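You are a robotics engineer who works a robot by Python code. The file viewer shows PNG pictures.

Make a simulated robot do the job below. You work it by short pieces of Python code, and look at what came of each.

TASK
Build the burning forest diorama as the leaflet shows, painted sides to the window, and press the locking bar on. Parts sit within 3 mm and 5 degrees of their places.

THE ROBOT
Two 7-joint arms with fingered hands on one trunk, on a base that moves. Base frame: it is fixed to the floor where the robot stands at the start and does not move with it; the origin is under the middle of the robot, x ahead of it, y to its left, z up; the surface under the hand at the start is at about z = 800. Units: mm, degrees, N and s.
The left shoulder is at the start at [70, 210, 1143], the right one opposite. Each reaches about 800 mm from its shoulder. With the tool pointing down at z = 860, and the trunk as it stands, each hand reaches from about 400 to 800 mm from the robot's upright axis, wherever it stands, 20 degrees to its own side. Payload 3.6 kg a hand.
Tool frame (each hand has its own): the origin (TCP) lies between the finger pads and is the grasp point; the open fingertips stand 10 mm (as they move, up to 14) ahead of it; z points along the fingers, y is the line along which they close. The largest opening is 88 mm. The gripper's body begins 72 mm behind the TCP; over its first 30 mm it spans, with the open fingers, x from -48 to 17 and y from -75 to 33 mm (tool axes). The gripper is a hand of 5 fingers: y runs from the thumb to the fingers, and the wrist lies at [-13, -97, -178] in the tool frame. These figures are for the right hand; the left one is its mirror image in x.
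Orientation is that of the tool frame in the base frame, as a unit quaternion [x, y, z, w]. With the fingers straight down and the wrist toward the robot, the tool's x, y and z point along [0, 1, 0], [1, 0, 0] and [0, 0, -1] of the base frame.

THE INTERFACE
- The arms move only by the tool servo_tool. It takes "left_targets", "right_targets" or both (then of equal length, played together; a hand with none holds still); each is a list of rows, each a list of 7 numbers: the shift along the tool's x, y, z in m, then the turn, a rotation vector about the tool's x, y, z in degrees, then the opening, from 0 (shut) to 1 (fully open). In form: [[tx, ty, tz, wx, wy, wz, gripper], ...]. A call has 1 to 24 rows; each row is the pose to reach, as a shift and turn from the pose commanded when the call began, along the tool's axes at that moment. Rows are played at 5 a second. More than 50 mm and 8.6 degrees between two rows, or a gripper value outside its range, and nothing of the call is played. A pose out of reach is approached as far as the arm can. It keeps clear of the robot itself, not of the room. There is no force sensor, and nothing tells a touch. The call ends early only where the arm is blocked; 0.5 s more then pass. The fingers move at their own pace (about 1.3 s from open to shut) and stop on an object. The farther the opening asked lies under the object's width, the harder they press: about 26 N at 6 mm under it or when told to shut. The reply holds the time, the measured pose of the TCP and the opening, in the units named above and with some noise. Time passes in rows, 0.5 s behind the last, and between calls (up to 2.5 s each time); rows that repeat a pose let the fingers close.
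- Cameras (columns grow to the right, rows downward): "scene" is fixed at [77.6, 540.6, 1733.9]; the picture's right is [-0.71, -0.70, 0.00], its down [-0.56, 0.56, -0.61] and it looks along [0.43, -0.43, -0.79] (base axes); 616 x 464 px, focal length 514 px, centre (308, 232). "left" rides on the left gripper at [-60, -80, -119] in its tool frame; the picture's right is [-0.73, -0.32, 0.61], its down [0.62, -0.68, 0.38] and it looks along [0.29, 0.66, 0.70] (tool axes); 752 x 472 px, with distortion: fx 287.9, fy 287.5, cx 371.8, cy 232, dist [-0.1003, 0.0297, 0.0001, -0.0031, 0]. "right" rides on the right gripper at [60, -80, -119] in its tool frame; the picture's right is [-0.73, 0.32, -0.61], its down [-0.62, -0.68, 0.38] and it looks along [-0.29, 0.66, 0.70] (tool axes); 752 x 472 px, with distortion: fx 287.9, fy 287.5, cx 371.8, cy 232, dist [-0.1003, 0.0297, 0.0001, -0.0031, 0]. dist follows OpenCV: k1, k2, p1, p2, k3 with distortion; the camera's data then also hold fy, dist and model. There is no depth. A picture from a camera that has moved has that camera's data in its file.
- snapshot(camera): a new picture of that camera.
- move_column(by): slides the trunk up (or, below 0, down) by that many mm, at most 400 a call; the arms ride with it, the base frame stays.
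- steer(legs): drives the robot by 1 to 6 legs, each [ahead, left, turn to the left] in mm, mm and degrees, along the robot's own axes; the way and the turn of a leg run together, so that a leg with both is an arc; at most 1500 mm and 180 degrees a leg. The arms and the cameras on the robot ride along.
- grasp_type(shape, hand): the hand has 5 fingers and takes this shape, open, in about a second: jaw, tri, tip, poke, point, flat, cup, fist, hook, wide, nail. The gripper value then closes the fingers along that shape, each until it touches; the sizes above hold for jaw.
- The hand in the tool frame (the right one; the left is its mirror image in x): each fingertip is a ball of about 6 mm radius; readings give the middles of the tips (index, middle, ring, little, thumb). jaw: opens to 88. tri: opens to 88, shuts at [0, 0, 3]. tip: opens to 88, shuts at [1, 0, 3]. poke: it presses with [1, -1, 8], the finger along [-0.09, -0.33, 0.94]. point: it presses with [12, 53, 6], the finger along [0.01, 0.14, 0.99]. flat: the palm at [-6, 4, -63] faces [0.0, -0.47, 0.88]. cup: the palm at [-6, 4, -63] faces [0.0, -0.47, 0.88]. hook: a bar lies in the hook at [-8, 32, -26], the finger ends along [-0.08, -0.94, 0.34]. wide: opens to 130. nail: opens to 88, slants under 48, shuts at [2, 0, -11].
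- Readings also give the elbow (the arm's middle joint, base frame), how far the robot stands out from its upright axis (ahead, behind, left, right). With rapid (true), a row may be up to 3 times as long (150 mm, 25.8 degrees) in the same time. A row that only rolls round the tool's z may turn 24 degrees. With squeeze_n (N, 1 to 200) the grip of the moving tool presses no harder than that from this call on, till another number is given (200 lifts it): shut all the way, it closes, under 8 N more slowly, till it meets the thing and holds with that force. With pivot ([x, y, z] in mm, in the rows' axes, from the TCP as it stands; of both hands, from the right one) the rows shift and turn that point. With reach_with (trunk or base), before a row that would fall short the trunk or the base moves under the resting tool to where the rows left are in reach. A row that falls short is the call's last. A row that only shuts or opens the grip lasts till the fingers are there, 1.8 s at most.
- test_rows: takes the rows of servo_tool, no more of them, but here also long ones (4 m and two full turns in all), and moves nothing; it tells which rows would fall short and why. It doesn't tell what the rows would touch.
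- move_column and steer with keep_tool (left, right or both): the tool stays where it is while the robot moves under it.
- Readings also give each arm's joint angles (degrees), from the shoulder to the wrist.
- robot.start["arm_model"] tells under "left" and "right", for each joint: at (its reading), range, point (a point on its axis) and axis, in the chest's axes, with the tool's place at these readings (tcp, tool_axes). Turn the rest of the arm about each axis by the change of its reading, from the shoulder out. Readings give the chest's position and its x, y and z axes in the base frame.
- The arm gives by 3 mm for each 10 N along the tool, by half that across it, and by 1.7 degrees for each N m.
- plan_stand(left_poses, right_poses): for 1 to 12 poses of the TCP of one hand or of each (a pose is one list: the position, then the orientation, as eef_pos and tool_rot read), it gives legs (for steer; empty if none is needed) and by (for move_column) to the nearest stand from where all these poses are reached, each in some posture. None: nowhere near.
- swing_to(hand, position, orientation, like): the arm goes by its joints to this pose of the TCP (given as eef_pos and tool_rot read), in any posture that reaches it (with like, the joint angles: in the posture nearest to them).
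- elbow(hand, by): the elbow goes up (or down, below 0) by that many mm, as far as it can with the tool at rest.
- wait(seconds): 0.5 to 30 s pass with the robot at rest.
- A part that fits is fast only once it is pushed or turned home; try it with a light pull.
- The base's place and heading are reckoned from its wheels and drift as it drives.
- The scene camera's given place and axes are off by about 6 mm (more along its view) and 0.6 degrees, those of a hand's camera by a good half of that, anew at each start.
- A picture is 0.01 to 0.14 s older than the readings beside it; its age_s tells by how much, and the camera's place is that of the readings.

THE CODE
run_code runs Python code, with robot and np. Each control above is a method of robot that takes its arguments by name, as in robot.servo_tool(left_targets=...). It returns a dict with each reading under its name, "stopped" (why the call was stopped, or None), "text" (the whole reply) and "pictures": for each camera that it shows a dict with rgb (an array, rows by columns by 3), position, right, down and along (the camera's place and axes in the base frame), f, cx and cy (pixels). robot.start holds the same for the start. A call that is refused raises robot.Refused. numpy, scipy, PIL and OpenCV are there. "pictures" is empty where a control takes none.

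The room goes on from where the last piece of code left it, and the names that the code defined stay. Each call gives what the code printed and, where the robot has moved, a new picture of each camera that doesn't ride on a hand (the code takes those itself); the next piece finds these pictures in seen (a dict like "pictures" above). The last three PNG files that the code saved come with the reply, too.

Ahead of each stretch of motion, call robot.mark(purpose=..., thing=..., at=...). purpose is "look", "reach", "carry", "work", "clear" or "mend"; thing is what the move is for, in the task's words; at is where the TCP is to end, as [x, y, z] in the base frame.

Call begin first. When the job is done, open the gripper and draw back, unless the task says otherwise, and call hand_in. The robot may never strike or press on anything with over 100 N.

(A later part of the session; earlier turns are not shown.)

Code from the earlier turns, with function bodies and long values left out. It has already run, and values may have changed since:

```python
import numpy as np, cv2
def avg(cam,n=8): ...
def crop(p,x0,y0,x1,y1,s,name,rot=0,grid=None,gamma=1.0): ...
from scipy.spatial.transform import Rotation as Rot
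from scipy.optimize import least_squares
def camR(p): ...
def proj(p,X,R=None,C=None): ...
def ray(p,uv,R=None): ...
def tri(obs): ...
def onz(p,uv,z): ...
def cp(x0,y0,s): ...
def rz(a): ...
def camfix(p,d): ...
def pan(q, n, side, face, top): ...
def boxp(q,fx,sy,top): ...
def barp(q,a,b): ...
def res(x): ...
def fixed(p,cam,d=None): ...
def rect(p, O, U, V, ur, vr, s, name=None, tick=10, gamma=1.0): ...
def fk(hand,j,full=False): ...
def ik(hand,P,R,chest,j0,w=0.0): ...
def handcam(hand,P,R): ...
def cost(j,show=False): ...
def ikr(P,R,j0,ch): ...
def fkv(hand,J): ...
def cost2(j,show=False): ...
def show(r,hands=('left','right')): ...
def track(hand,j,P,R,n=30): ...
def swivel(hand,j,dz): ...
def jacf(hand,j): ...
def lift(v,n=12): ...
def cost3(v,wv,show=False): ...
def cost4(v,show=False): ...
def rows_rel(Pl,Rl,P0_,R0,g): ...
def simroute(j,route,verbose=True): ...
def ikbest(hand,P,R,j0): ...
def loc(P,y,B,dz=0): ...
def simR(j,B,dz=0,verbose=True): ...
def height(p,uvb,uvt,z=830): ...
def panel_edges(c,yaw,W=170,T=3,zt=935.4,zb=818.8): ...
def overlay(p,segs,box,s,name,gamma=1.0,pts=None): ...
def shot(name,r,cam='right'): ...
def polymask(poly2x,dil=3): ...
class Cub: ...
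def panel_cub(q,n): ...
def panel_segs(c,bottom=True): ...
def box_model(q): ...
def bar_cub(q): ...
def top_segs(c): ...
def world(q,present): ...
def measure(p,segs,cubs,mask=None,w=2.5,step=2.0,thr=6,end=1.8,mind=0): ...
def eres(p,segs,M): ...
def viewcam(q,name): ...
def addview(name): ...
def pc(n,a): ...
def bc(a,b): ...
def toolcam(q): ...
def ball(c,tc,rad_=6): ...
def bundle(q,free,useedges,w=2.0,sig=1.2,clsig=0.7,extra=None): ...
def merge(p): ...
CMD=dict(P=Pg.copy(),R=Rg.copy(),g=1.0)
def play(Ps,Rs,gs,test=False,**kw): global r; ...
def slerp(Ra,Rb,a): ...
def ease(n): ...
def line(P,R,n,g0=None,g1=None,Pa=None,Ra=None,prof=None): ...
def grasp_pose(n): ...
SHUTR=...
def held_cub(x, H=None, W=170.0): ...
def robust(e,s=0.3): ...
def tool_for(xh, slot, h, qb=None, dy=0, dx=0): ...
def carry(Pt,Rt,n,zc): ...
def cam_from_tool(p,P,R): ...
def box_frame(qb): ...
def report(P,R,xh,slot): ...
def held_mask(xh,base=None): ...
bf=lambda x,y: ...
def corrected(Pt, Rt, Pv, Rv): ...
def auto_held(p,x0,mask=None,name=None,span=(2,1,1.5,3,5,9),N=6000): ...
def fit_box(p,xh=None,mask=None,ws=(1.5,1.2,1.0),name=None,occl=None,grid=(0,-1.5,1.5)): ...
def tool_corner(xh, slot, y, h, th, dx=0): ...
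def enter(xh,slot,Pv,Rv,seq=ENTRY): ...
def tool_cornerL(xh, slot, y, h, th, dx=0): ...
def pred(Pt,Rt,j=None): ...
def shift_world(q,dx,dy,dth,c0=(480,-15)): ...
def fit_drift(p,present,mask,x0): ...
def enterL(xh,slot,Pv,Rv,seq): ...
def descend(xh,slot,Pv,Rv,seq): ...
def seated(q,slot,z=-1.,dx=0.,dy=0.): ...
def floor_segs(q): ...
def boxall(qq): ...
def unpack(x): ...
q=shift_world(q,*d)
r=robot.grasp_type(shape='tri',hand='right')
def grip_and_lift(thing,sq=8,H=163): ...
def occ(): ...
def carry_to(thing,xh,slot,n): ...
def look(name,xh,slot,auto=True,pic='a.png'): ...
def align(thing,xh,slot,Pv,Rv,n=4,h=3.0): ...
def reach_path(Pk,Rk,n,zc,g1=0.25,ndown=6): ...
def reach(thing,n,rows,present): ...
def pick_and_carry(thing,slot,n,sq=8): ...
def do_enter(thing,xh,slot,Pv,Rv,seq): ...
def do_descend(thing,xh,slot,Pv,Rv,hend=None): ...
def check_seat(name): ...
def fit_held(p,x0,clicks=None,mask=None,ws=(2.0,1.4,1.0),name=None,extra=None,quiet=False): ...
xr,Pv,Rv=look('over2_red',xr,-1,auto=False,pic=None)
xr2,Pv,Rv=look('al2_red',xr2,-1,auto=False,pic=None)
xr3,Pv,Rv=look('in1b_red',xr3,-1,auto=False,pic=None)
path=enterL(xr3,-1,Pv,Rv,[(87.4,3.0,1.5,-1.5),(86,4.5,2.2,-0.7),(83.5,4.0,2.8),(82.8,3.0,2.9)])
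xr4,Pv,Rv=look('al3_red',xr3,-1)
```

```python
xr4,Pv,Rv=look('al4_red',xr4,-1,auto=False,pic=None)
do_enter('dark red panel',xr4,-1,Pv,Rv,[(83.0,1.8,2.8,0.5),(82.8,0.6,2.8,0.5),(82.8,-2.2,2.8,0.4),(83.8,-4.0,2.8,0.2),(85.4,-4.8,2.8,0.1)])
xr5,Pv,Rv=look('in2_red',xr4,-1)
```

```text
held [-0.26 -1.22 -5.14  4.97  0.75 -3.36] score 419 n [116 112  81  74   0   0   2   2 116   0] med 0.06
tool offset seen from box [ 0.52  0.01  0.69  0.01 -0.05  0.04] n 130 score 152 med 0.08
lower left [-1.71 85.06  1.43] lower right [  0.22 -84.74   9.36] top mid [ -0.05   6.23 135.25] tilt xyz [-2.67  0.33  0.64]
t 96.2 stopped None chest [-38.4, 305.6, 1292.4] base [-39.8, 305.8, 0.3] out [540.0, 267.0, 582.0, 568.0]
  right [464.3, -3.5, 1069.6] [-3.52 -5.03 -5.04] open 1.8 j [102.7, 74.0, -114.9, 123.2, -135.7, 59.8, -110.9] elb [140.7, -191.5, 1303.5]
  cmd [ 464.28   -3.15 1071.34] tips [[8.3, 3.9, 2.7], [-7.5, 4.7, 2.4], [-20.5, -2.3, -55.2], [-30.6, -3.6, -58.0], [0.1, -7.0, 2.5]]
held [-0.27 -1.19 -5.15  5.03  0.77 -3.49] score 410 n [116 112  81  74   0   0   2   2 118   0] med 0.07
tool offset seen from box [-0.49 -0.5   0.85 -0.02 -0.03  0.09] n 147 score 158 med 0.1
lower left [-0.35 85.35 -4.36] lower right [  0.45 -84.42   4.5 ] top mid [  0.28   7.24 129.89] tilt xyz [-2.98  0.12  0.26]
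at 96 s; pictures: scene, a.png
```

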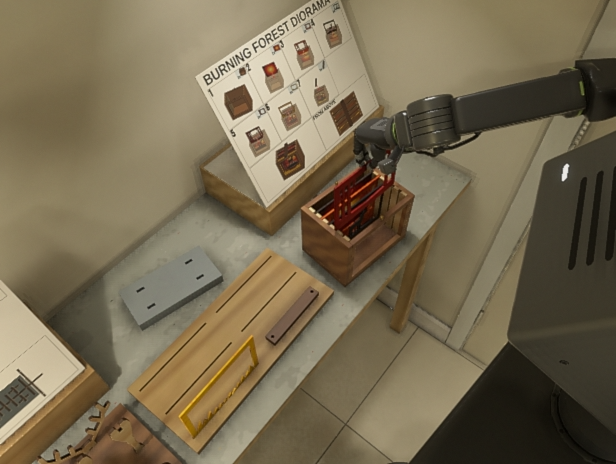

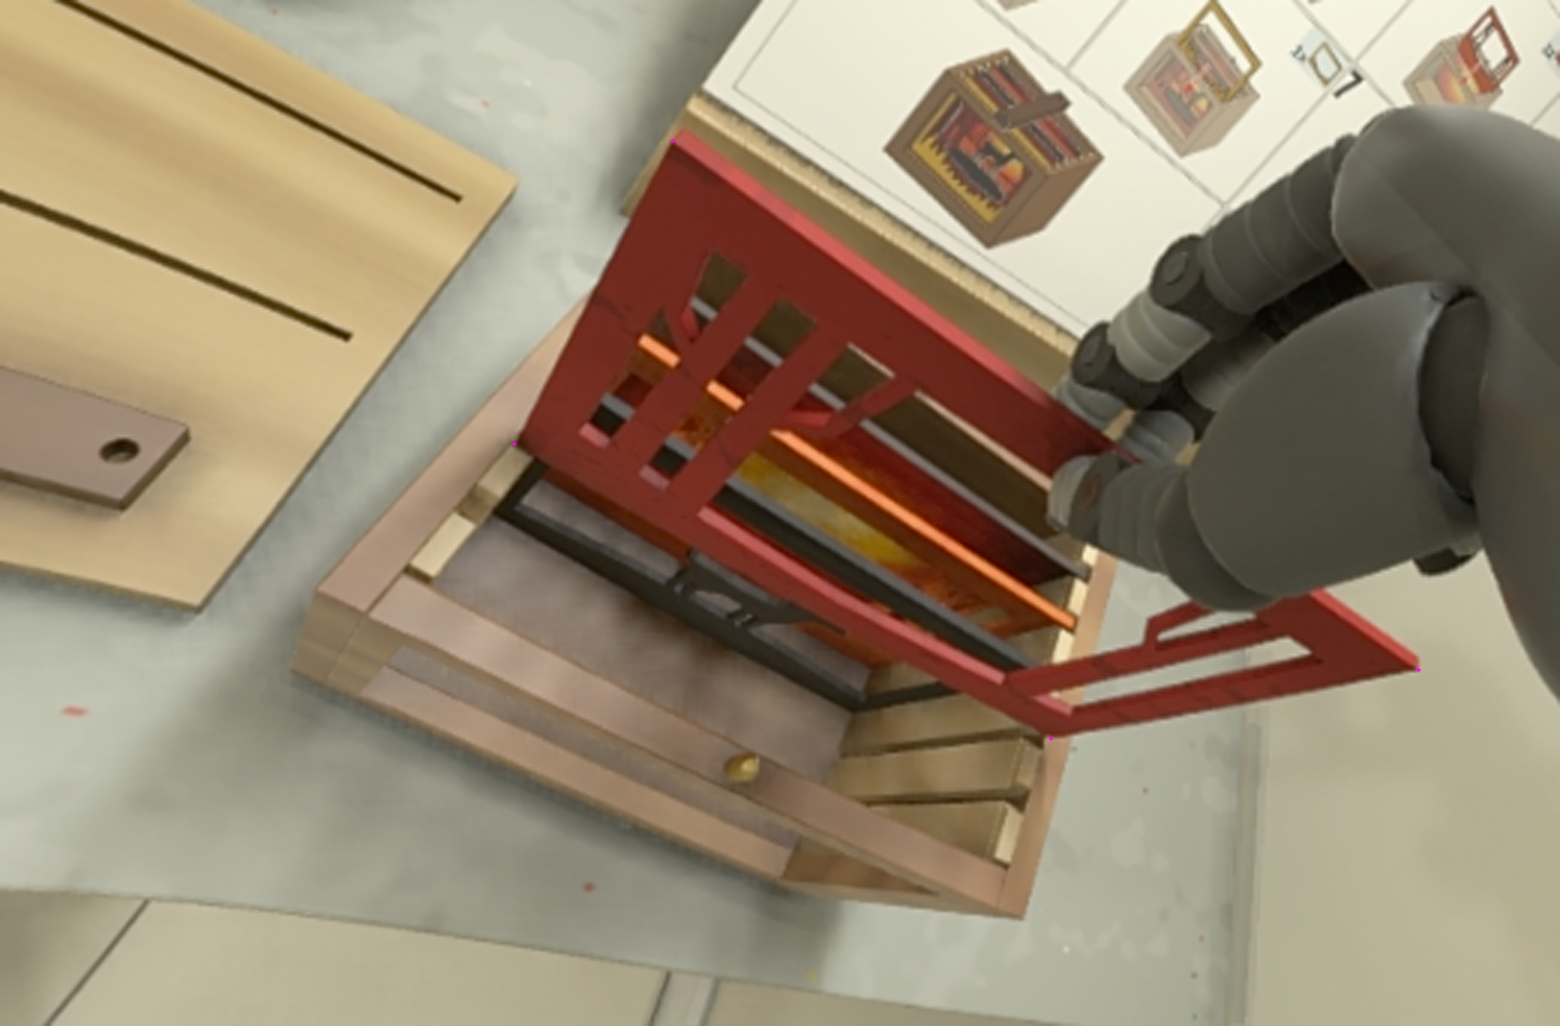

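```python
xr5,Pv,Rv=look('in2b_red',xr5,-1,auto=False,pic=None)
E2=[(85.7,-6.0,2.9),(85.7,-9.0,2.8),(85.6,-12,2.6),(85.4,-14.5,2.4)]
do_enter('dark red panel',xr5,-1,Pv,Rv,E2)
xr6,Pv,Rv=look('in3_red',xr5,-1)
```

```text
held [-0.26 -1.19 -5.16  5.03  0.76 -3.49] score 409 n [116 112  81  74   0   0   2   2 115   0] med 0.07
tool offset seen from box [-0.49 -0.5   0.85 -0.02 -0.03  0.09] n 147 score 158 med 0.1
lower left [-0.33 85.34 -4.37] lower right [  0.45 -84.42   4.51] top mid [  0.28   7.25 129.89] tilt xyz [-2.99  0.11  0.26]
t 97.5 stopped None chest [-37.8, 304.7, 1290.8] base [-39.8, 305.8, 0.3] out [540.0, 267.0, 582.0, 568.0]
  right [464.4, -6.1, 1058.9] [-3.02 -4.85 -5.47] open 1.7 j [105.4, 73.5, -119.7, 122.6, -136.7, 57.7, -108.7] elb [142.6, -193.5, 1304.3]
  cmd [ 463.96   -4.43 1060.4 ] tips [[8.3, 3.9, 2.7], [-7.5, 4.7, 2.4], [-20.5, -2.3, -55.2], [-30.6, -3.6, -58.0], [0.1, -7.0, 2.5]]
held [-0.13 -1.34 -5.01  5.09  0.62 -3.55] score 406 n [117 113  78  71   0   0   2   2 130   0] med 0.07
tool offset seen from box [-0.47  0.61  0.02  0.01 -0.02  0.05] n 149 score 172 med 0.06
lower left [  0.12  85.09 -15.03] lower right [ -0.24 -84.75  -7.64] top mid [  0.58   5.82 118.54] tilt xyz [-2.49  0.27 -0.13]
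at 97 s; pictures: scene, a.png
```

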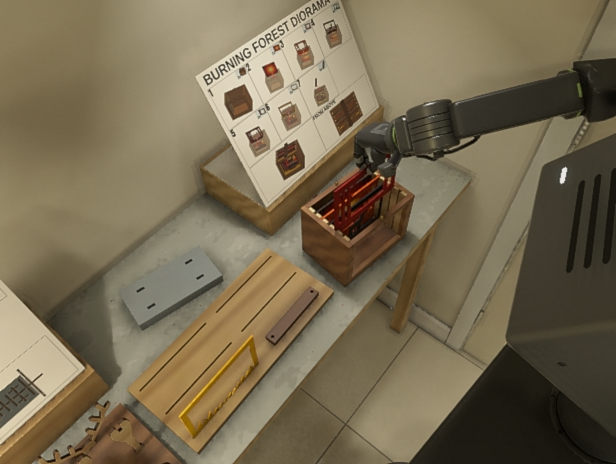

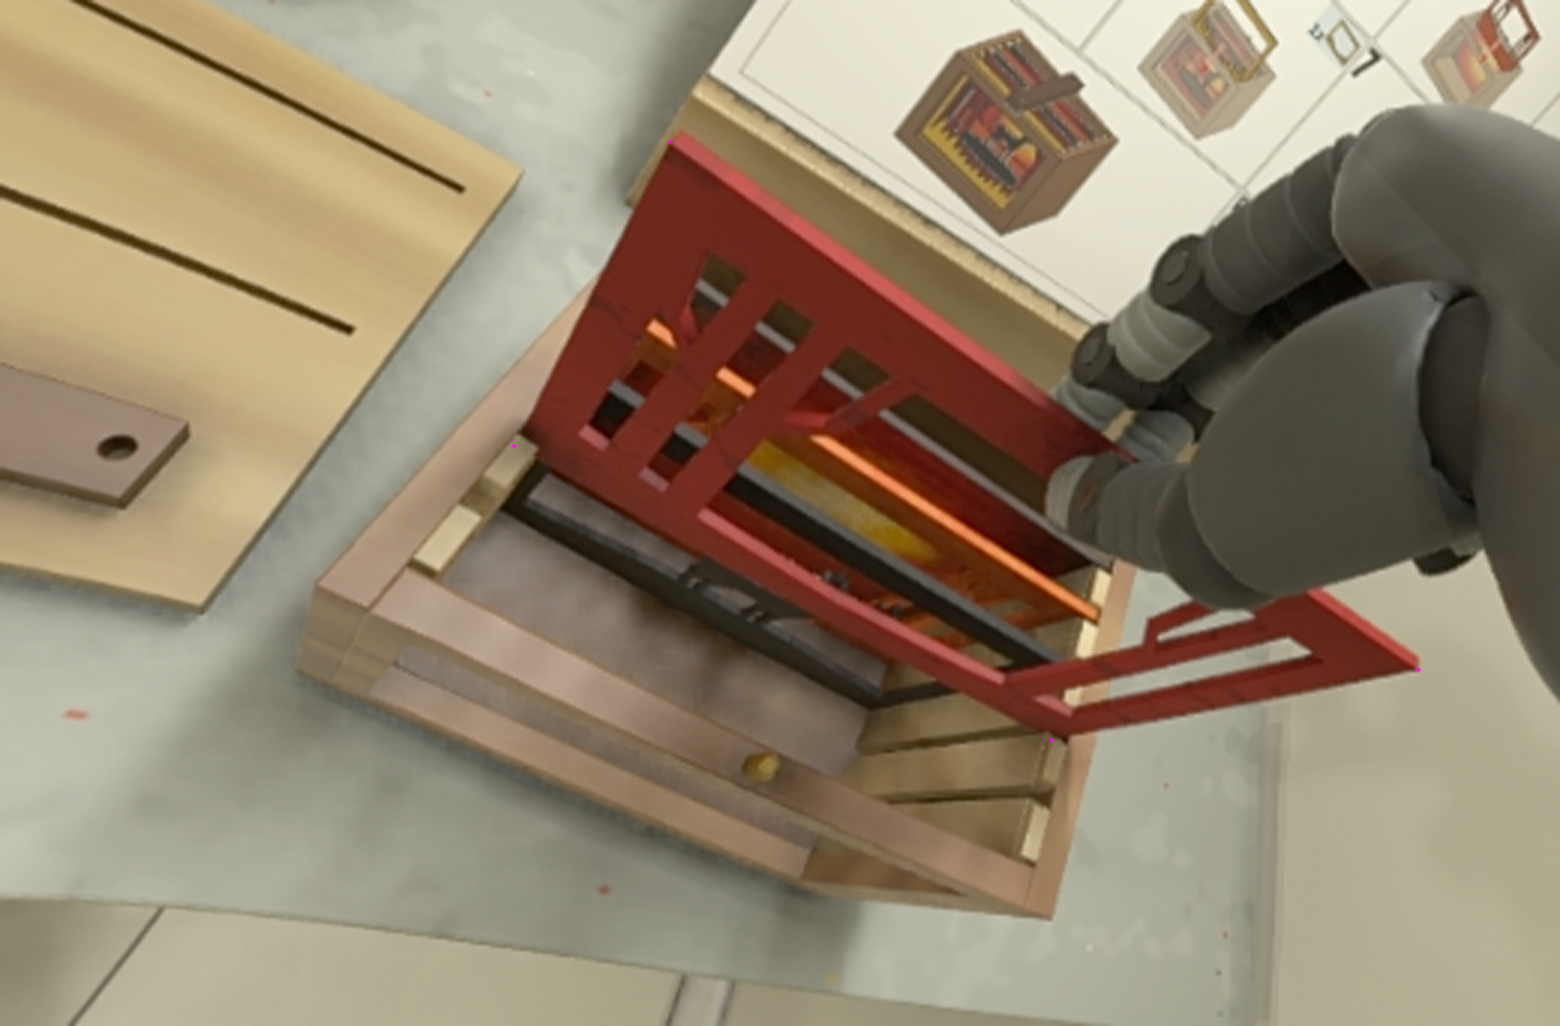

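```python
do_descend('dark red panel',xr6,-1,Pv,Rv);check_seat('rel_red')
Pk,Rk=grasp_pose('ye');print(Pk,pred(Pk,Rk).round(0));play(*reach_path(Pk,Rk,15,978),test=True)
j=pred(Pk,Rk);Pf,Rf_=fk('right',j);print(track('right',j,Pf+[0,0,168],Rf_,8)[-1].round(0))
```

```text
joints at the end [  90.   69. -123.  114. -155.   46.  -93.]
t 101.2 stopped None chest [-37.9, 304.8, 1290.8] base [-39.8, 305.8, 0.3] out [543.0, 267.0, 582.0, 561.0]
  right [462.8, -11.3, 955.7] [-0.55 -5.22 -5.74] open 11.5 j [88.7, 69.5, -121.2, 114.6, -155.6, 46.5, -93.7] elb [162.8, -184.0, 1270.2]
  cmd [463.19 -10.02 955.87] tips [[7.2, 10.7, 2.2], [-6.9, 11.0, 3.1], [-21.7, -6.6, -47.4], [-30.4, -7.6, -53.5], [0.5, -12.3, 2.5]]
tool offset seen from box [ 0.62  0.09 -0.74 -0.12 -0.15  0.06] n 387 score 333 med 0.19
[405.13 412.96 931.03] [  75.    2. -109.   97. -146.   78.  -78.]
every row is in reach
[  91.    5.  -93.  107. -127.   90.  -84.]
at 101 s; pictures: scene, a.png
```

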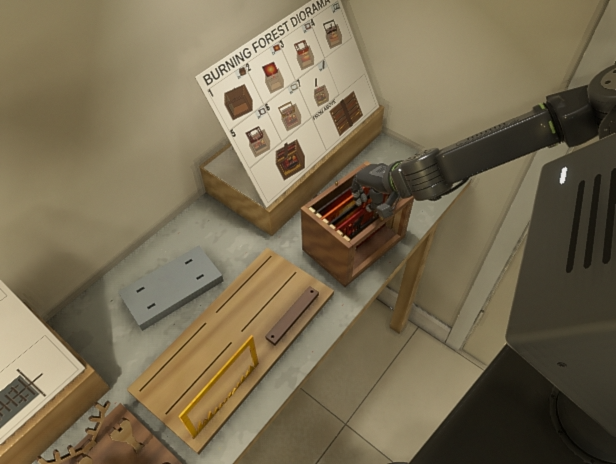

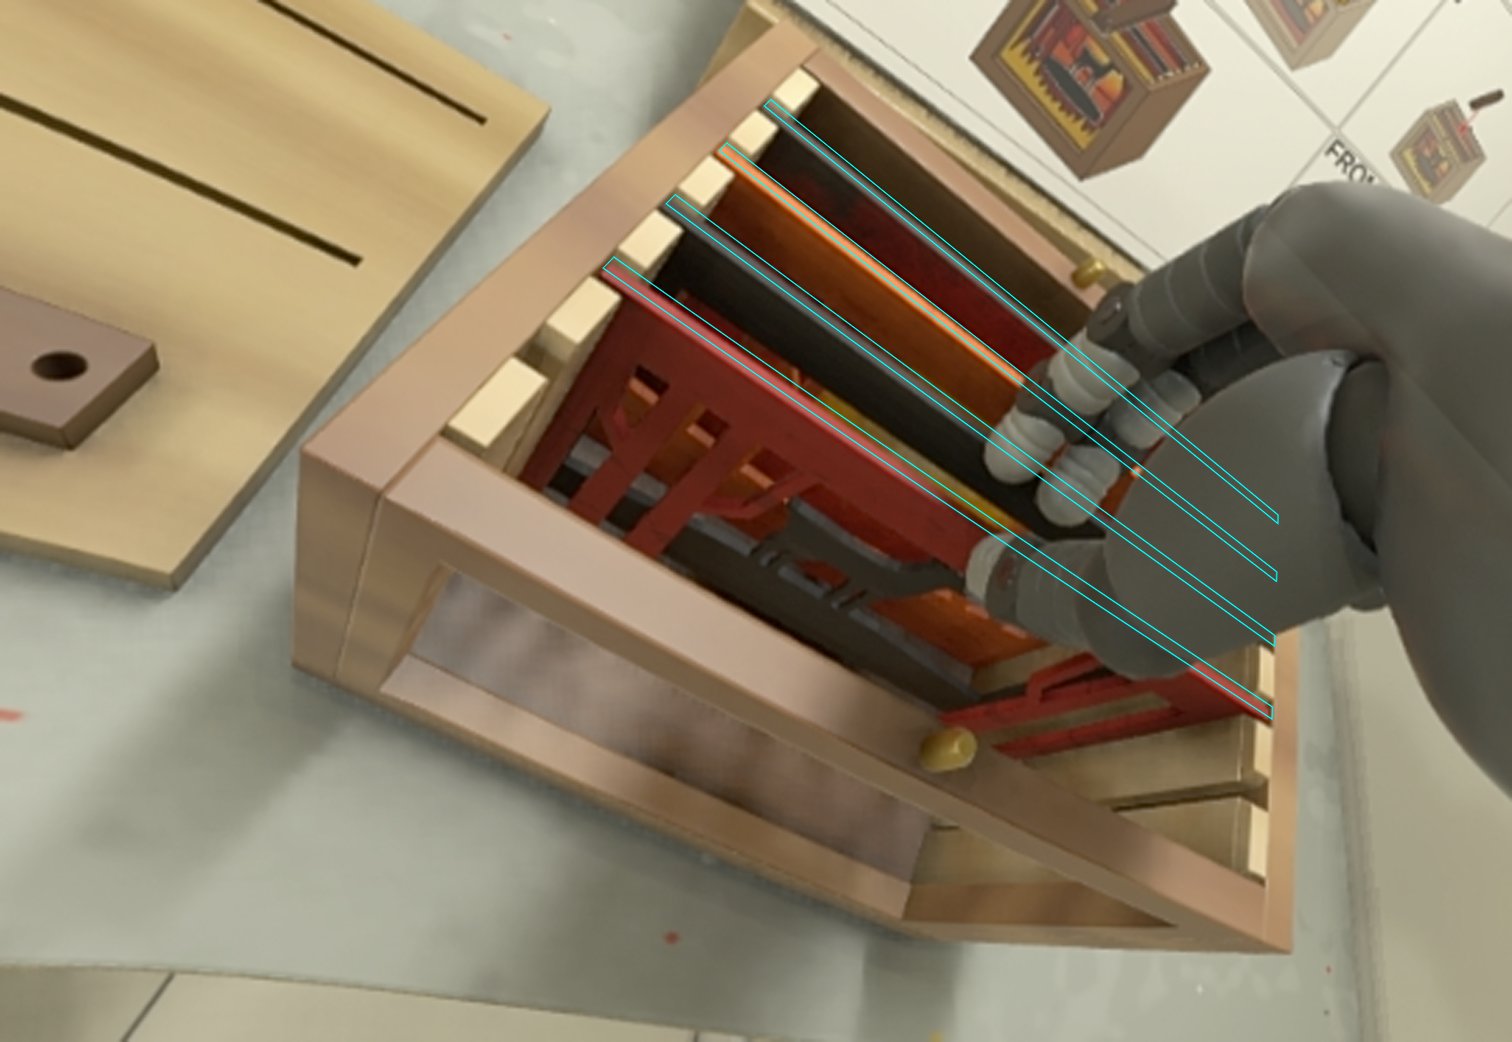

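```python
Pk,Rk=grasp_pose('ye');XNOM=np.array([0.3,-1.8,-4.7,3.8,0,-4.5]);Pt,Rt=tool_cornerL(XNOM,-2,83,12,2.0);Pe,Re=tool_cornerL(XNOM,-2,85,-116,0)
play([CMD['P']+[0,0,23],Pk+[0,0,47],Pk,Pk+[0,0,168],Pt,Pe],[CMD['R'],Rk,Rk,Rk,Rt,Re],[0.2]*6,test=True)
xk=reach('yellow panel','ye',15,['ye','bar'])
```

```text
every row is in reach
every row is in reach
[  75.    2. -109.   97. -146.   78.  -78.]
t 105.7 stopped None chest [-37.2, 306.7, 1289.7] base [-39.8, 305.8, 0.3] out [499.0, 267.0, 584.0, 271.0]
  right [406.7, 413.3, 930.3] [-0.4   0.11  7.54] open 22.9 j [84.6, -1.3, -118.1, 96.4, -138.9, 71.2, -70.2] elb [335.2, 128.5, 1246.3]
  cmd [406.21 413.91 931.53] tips [[7.0, 16.8, 2.9], [-6.5, 17.5, 2.4], [-21.7, -6.6, -47.4], [-30.3, -6.7, -52.0], [-1.1, -17.7, 1.4]]
expected [-0.36 -3.03 -4.02  0.    0.    0.  ]
held [-0.77 -3.12 -4.06 -0.07  0.27  0.06] score 339 n [141 137  66  49   0   0   2   2   2   0] med 0.06
at 106 s; pictures: scene, a.png
```

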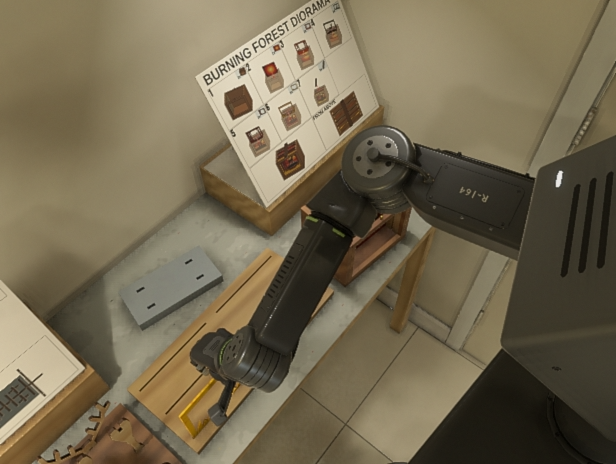

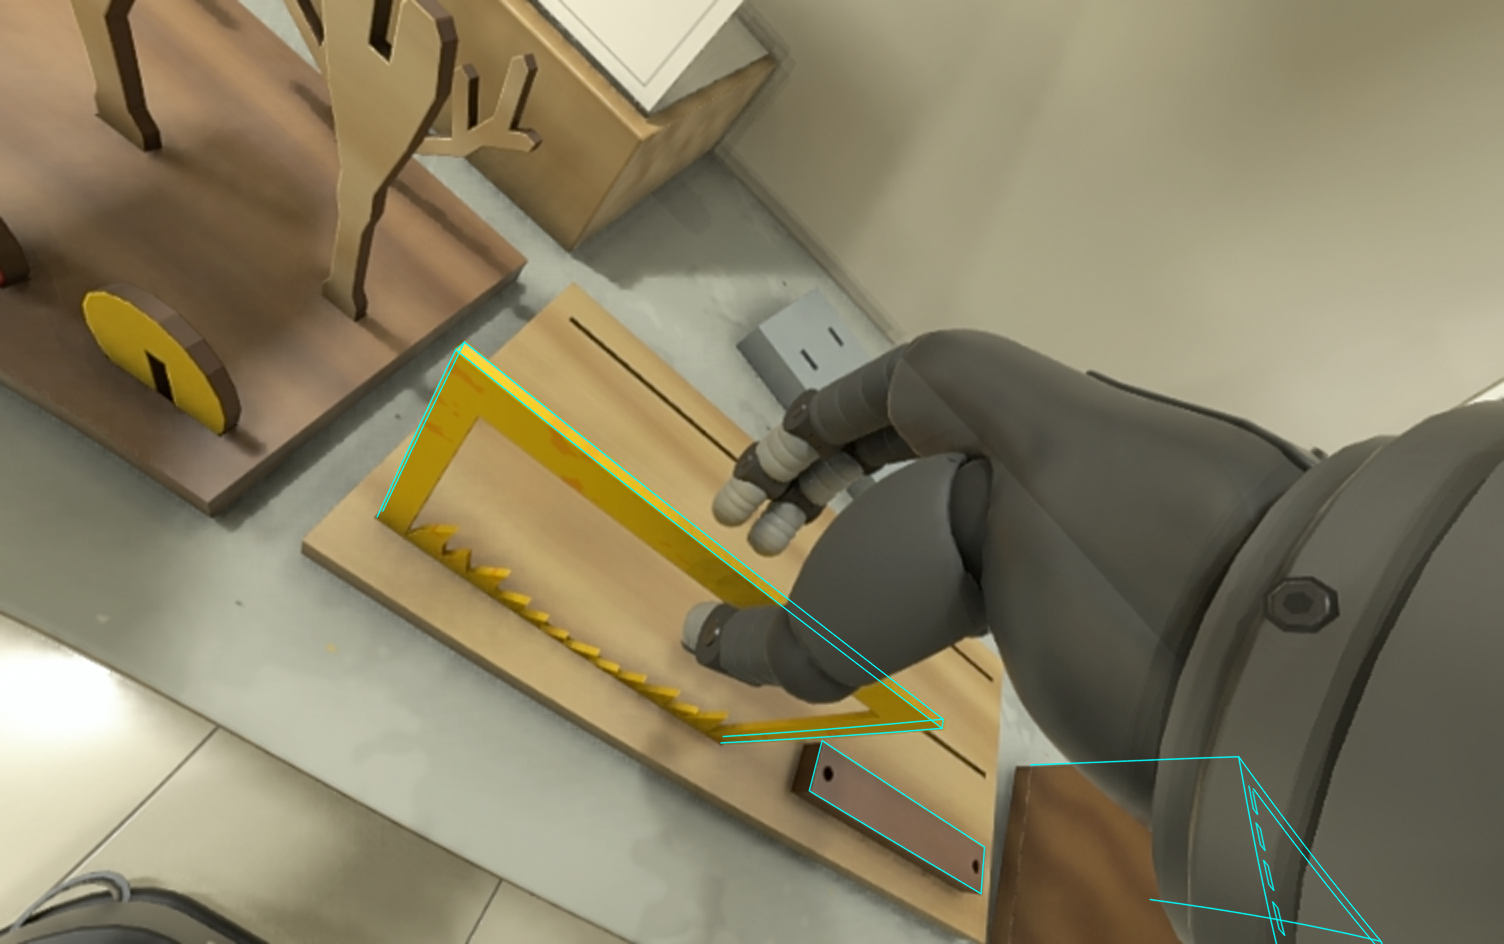

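```python
def pick_and_carry(thing,slot,n,sq=6,off=(0,0,0)):
    Pa,Ra=CMD['P']+CMD['R']@np.array(off,float),CMD['R'].copy();Pt,Rt=tool_cornerL(XNOM,slot,83,12,2.0);zc=Pa[2]+168
    Ps=[Pa]+[Pa+[0,0,h] for h in(4,11,22,40,65,94,122)];Rs=[Ra]*8
    up=[144,158,165,168]
    for i,t in enumerate(ease(n)):
        P=Pa+(Pt-Pa)*t;s=(i+1)/n
        P[2]=Pa[2]+up[i] if i<4 else zc+(Pt[2]-zc)*(0.5-0.5*np.cos(np.pi*np.clip((s-0.65)/0.35,0,1)))
        Ps.append(P);Rs.append(slerp(Ra,Rt,t))
    path=(Ps,Rs,[0.0]*len(Ps));play(*path,test=True)
    robot.mark(purpose='carry',thing=thing,at=Pt.round(1).tolist());play(*path,squeeze_n=sq)
# close first (slow at this squeeze), then lift and carry
robot.mark(purpose='reach',thing='yellow panel',at=CMD['P'].round(1).tolist())
play([CMD['P']+CMD['R']@np.array([0,-1.2,0])],[CMD['R']],[0.0],squeeze_n=6)
p=shot('grip_ye',r);crop(p,280,180,500,380,6,'a.png',gamma=0.8)
```

```text
t 106.5 stopped None chest [-37.2, 306.7, 1289.7] base [-39.8, 305.8, 0.3] out [493.0, 267.0, 584.0, 271.0]
  right [405.5, 412.9, 931.4] [-0.32  0.02  7.54] open 6.9 j [84.6, -1.2, -118.1, 96.9, -139.0, 71.5, -69.8] elb [334.0, 128.8, 1248.4]
  cmd [405.02 413.75 931.53] tips [[7.5, 8.3, 4.4], [-6.8, 7.8, 3.3], [-21.7, -6.6, -47.4], [-30.3, -6.7, -52.0], [0.0, -11.2, 2.9]]
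at 107 s; pictures: scene, a.png
```

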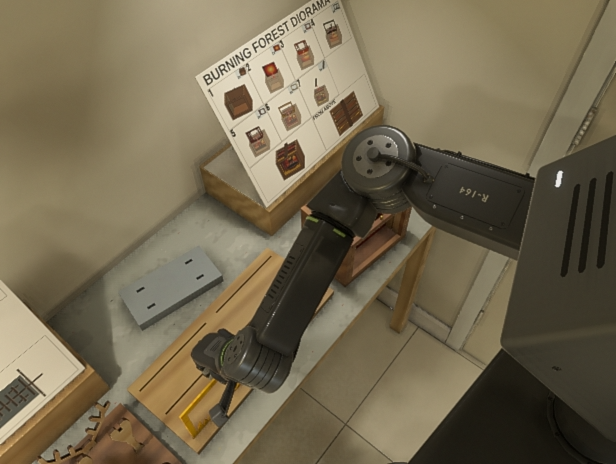

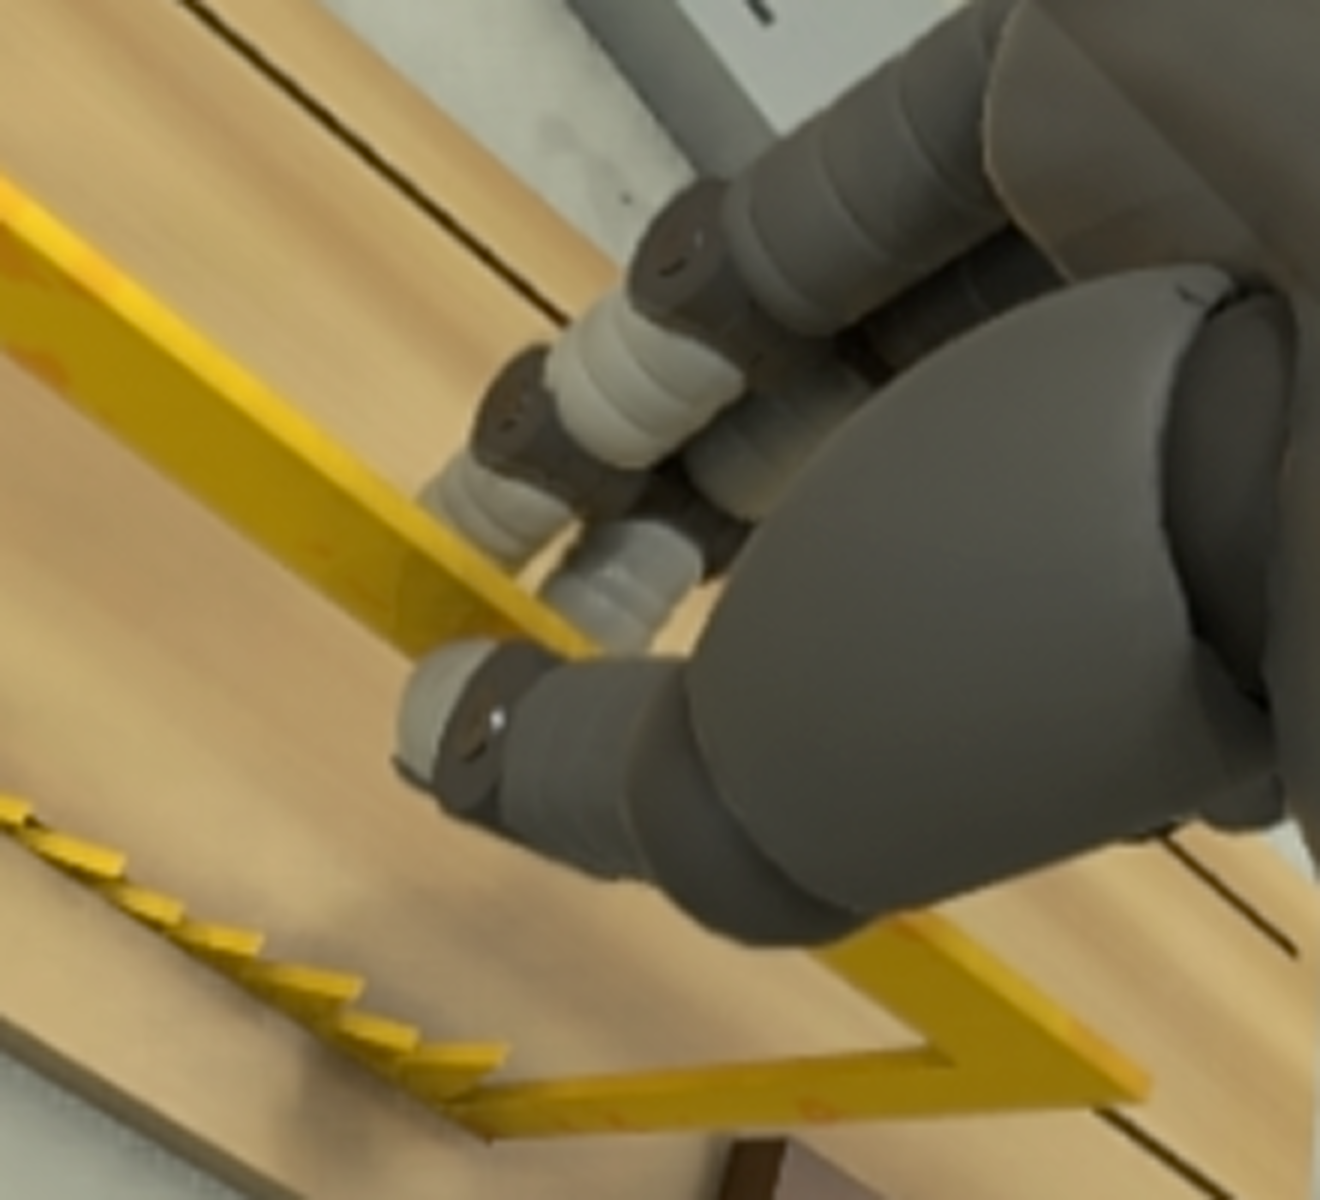

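```python
p=shot('grip2_ye',r);crop(p,280,180,500,380,5,'b.png',gamma=0.8)
def pick_and_carry(thing,slot,n,sq=6):
    Pa,Ra=CMD['P'].copy(),CMD['R'].copy();Pt,Rt=tool_cornerL(XNOM,slot,83,12,2.0);zc=Pa[2]+168
    Ps=[Pa,Pa]+[Pa+[0,0,h] for h in(4,11,22,40,65,94,122)];Rs=[Ra]*9
    up=[144,158,165,168]
    for i,t in enumerate(ease(n)):
        P=Pa+(Pt-Pa)*t;s=(i+1)/n
        P[2]=Pa[2]+up[i] if i<4 else zc+(Pt[2]-zc)*(0.5-0.5*np.cos(np.pi*np.clip((s-0.65)/0.35,0,1)))
        Ps.append(P);Rs.append(slerp(Ra,Rt,t))
    path=(Ps,Rs,[0.0]*len(Ps));play(*path,test=True)
    robot.mark(purpose='carry',thing=thing,at=Pt.round(1).tolist());play(*path,squeeze_n=sq)
pick_and_carry('yellow panel',-2,15)
p=shot('over_ye',r);xy=auto_held(p,XNOM,span=(2,1,1.5,3,3,7),N=3000)
xy,Pv,Rv=look('over_ye',xy,-2,auto=False)
```

```text
every row is in reach
t 112.0 stopped None chest [-39.6, 304.8, 1288.0] base [-39.8, 305.8, 0.3] out [519.0, 267.0, 582.0, 575.0]
  right [444.7, -9.3, 1085.3] [-1.82 -3.75 -6.35] open 0.7 j [113.7, 77.5, -122.2, 126.8, -130.3, 60.9, -112.3] elb [119.3, -196.4, 1308.4]
  cmd [ 444.85   -9.06 1085.81] tips [[8.1, 3.2, 4.4], [-8.0, 3.5, 2.6], [-20.1, -4.0, -55.4], [-30.9, -4.9, -59.1], [-0.2, -8.2, 2.0]]
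held [-0.33 -2.32 -4.92  6.97 -0.4  -1.19] score 426 n [129 121  83  75   0   0   2   2 135   0] med 0.1
held [-0.33 -2.32 -4.93  6.96 -0.4  -1.19] score 416 n [129 121  83  75   0   0   2   2 135   0] med 0.11
tool offset seen from box [ 0.05 -1.09  0.43 -0.03 -0.03  0.09] n 61 score 89 med 0.06
lower left [-3.93 81.37 11.81] lower right [-13.37 -88.24  18.49] top mid [ -1.09   1.26 144.85] tilt xyz [-2.26  3.21 -3.31]
at 112 s; pictures: scene, b.png, a.png
```

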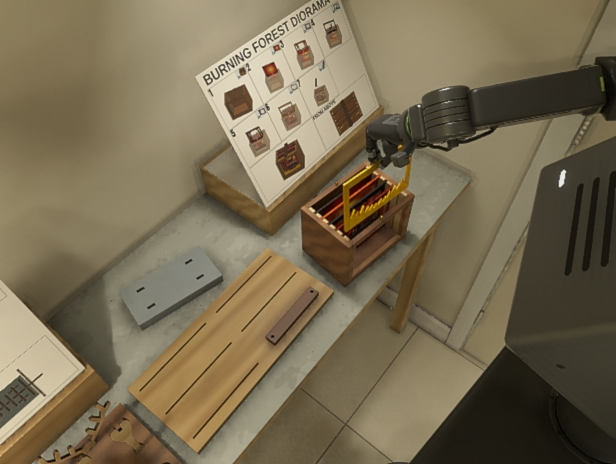

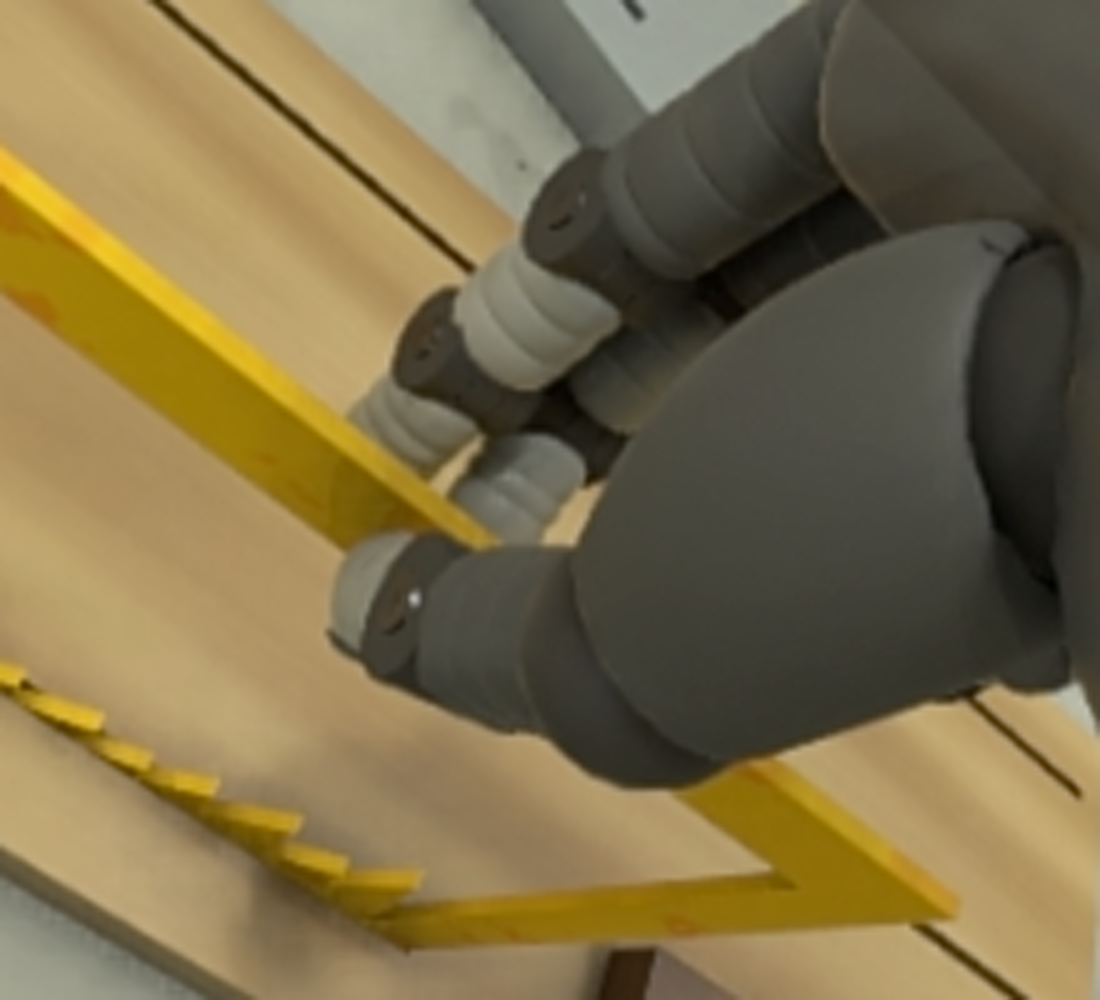

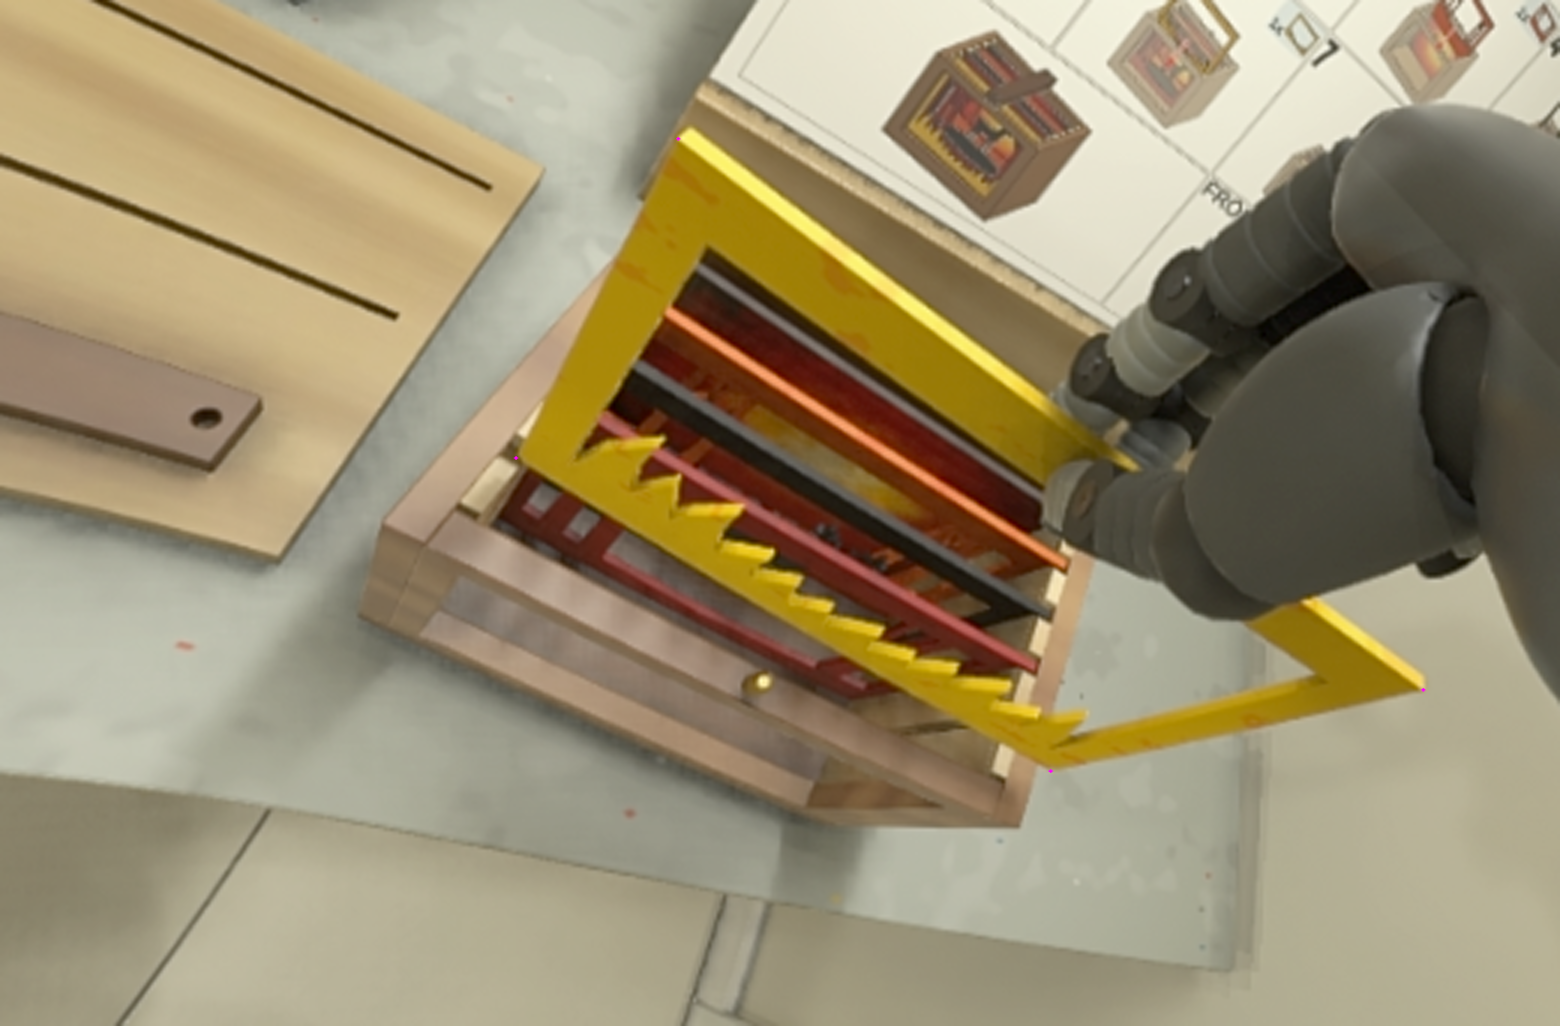

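```python
def frame_cubs(x,bottom=55):
    c=held_cub(x);mk=lambda y0,y1,z0,z1:Cub(c.c+c.R@[0,(y0+y1)/2,(z0+z1)/2],c.R,[2.2,(y1-y0)/2+1,(z1-z0)/2+1])
    return [mk(-85,-73,-65,65),mk(73,85,-65,65),mk(-85,85,49,65),mk(-85,85,-65,-65+bottom)]
def fit_box(p,xh=None,mask=None,ws=(1.5,1.2,1.0),name=None,occl=None,grid=(0,-1.5,1.5),tcubs=None):
    m=merge(p);mask=SHUTR if mask is None else mask;sg,cb,f=box_model(q);n0=len(sg)
    for c in (occl or []): sg=list(sg)+top_segs(c)[:2]
    sg=np.array(sg);wt=np.ones(len(sg));wt[:10]=0.35;wt[[1,5]]=0.1;wt[n0:]=0.12
    pose=lambda x:(m['Pm']+x[:3],Rot.from_rotvec(x[3:],degrees=True).as_matrix()@m['Rm'])
    tc_=list(tcubs or [])+([] if xh is None else frame_cubs(xh))
    def meas(x,w):
        P,R=pose(x);oc=list(cb)+(occl or [])+[Cub(P+R@c.c,R@c.R,c.h) for c in tc_]
        return measure(cam_from_tool(p,P,R),sg,oc,mask,w=w,step=1.0,end=1.5)
    best=None
    for dx,dy in [(a,b) for a in grid for b in grid]:
        x=np.array([dx,dy,0,0,0,0.])
        for w in ws:
            M=meas(x,w);W_=wt[M[:,0].astype(int)];s=least_squares(lambda x:np.r_[W_*robust(eres(cam_from_tool(p,*pose(x)),sg,M))/0.6,x[:3]/1.5,x[3:]/0.12],x,max_nfev=10);x=s.x
        e=eres(cam_from_tool(p,*pose(x)),sg,M);sc=(W_*np.exp(-(e/0.3)**2)).sum()
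        if best is None or sc>best[0]: best=(sc,x,M,e,W_)
    sc,x,M,e,W_=best;print('tool offset seen from box',x,'n',(W_==1).sum(),'score',round(sc),'med',np.median(abs(e[W_==1])).round(2))
    if name: overlay(cam_from_tool(p,*pose(x)),[],(0,200,400,472),4,name,gamma=0.7,pts=M[:,2:4])
    return pose(x)
xy,Pv,Rv=look('over2_ye',xy,-2,auto=False,pic=None)
align('yellow panel',xy,-2,Pv,Rv,5,h=3.5)
xy2,Pv,Rv=look('al_ye',xy,-2)
```

```text
held [-0.34 -2.32 -4.92  6.96 -0.4  -1.19] score 427 n [129 120  83  75   0   0   2   2 135   0] med 0.1
tool offset seen from box [ 0.35 -1.22  0.46  0.01 -0.02  0.02] n 92 score 169 med 0.11
lower left [-3.54 81.36 11.89] lower right [-13.21 -88.24  18.44] top mid [ -0.78   1.13 144.87] tilt xyz [-2.21  3.23 -3.39]
t 113.5 stopped None chest [-39.6, 304.8, 1288.0] base [-39.8, 305.8, 0.3] out [518.0, 267.0, 582.0, 577.0]
  right [444.2, -7.8, 1078.3] [-2.17 -7.12 -2.95] open 0.8 j [111.7, 79.3, -123.0, 128.1, -136.5, 56.7, -112.2] elb [110.2, -199.9, 1299.2]
  cmd [ 445.97   -6.54 1078.18] tips [[6.8, 3.4, 2.9], [-8.0, 3.5, 2.6], [-20.1, -4.0, -55.4], [-30.9, -4.9, -59.1], [-0.2, -8.2, 2.0]]
held [-0.62 -2.45 -4.97  7.08 -0.   -1.75] score 419 n [124 121  83  78   0   0   2   2 134   0] med 0.1
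tool offset seen from box [ 1.28 -0.23  0.17  0.02 -0.03  0.04] n 110 score 162 med 0.12
lower left [-0.93 82.48  3.55] lower right [  0.74 -87.39  10.16] top mid [ -0.32   2.59 136.76] tilt xyz [-2.23 -0.08  0.57]
at 113 s; pictures: scene, a.png
```

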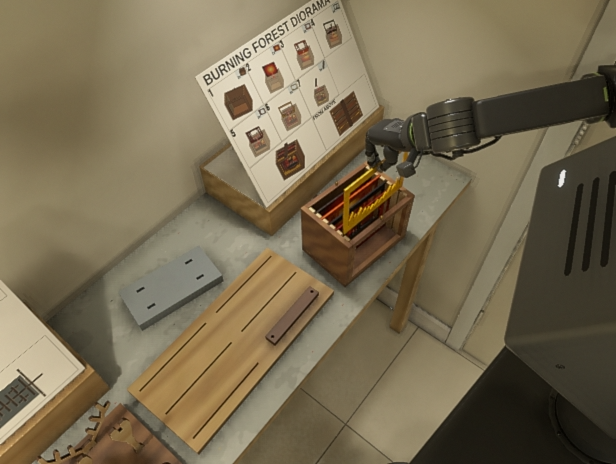

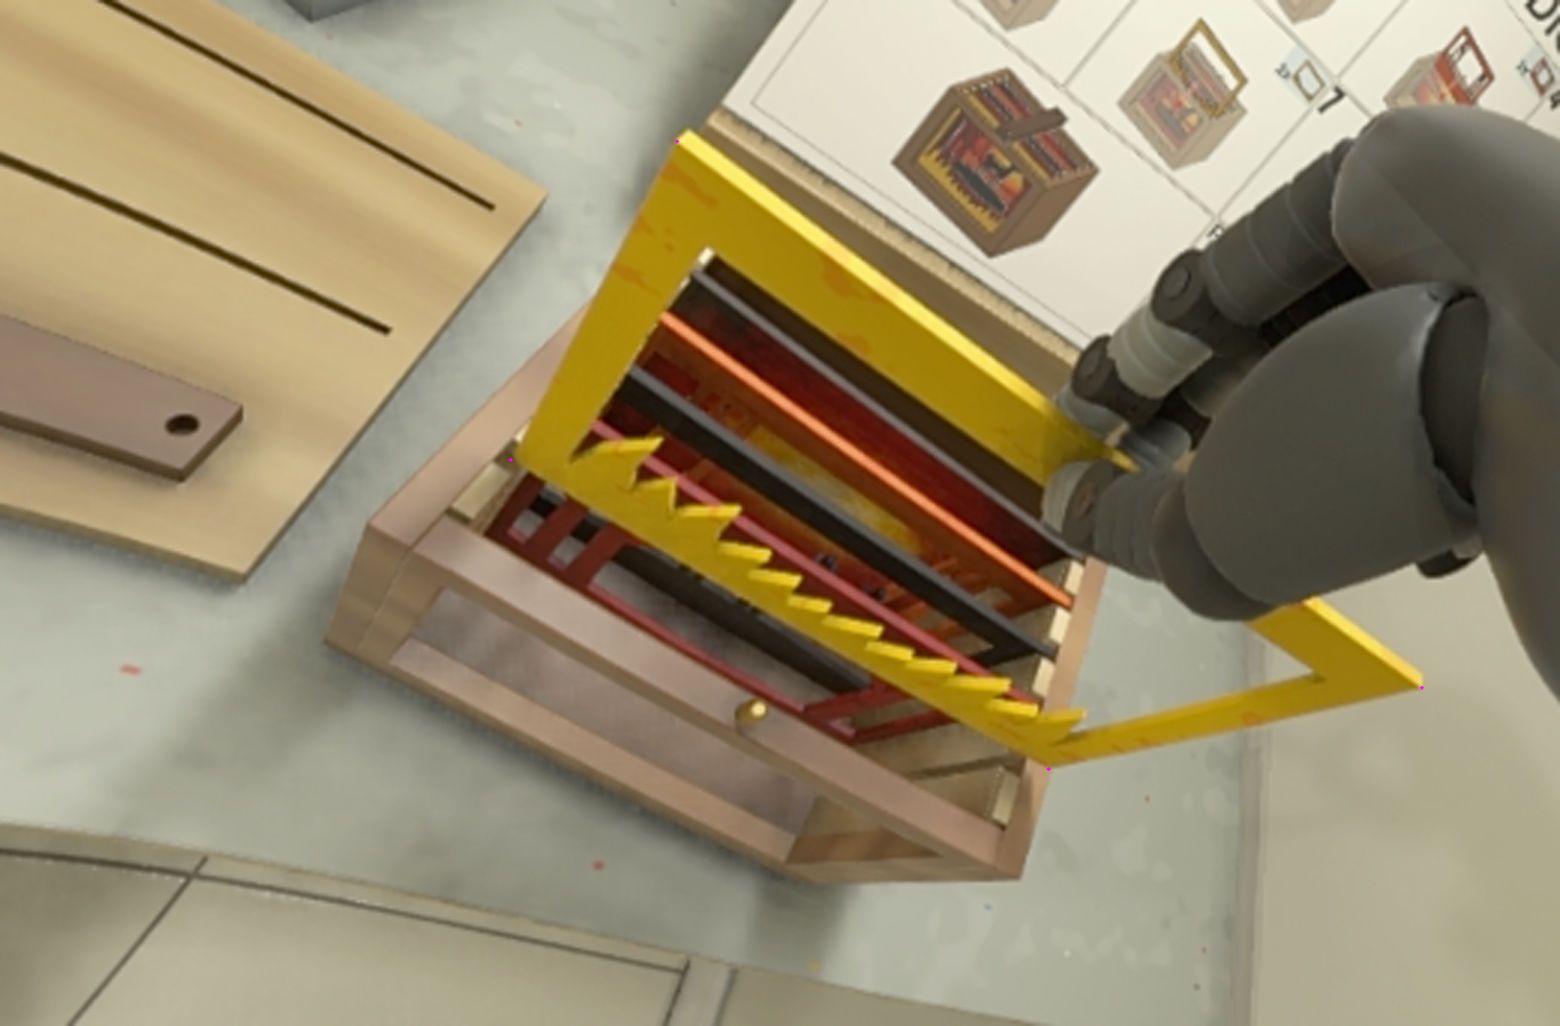

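```python
do_enter('yellow panel',xy2,-2,Pv,Rv,[(82.8,2.0,2.7,0.2),(82.8,0.0,2.8,0.2),(83.1,-2.6,2.8,0.2),(84.4,-4.0,2.8,0.1),(85.6,-4.7,2.8,0)])
xy3,Pv,Rv=look('in1_ye',xy2,-2)
Pe,Re=corrected(*tool_cornerL(xy3,-2,85,-116,0),Pv,Rv);print(pred(Pe,Re).round(0))
```

```text
t 114.8 stopped None chest [-39.5, 304.8, 1288.0] base [-39.8, 305.8, 0.3] out [519.0, 267.0, 582.0, 575.0]
  right [445.6, -3.5, 1070.6] [-2.47 -6.97 -3.42] open 0.8 j [110.3, 77.8, -123.1, 127.9, -138.1, 57.3, -109.7] elb [121.2, -199.5, 1303.3]
  cmd [ 446.43   -2.18 1070.72] tips [[6.8, 3.4, 2.9], [-8.0, 3.5, 2.6], [-20.1, -4.0, -55.4], [-30.9, -4.9, -59.1], [-0.2, -8.2, 2.0]]
held [-0.63 -2.48 -5.    7.07 -0.3  -1.81] score 412 n [126 121  83  77   0   0   2   2 135   0] med 0.11
tool offset seen from box [-0.04  0.24  0.19  0.04 -0.    0.09] n 111 score 174 med 0.11
lower left [-0.58 85.47 -4.59] lower right [ -0.08 -84.32   3.93] top mid [  0.08   7.1  129.51] tilt xyz [-2.87  0.19  0.16]
[  93.   72. -128.  118. -161.   44.  -90.]
at 115 s; pictures: scene, a.png
```

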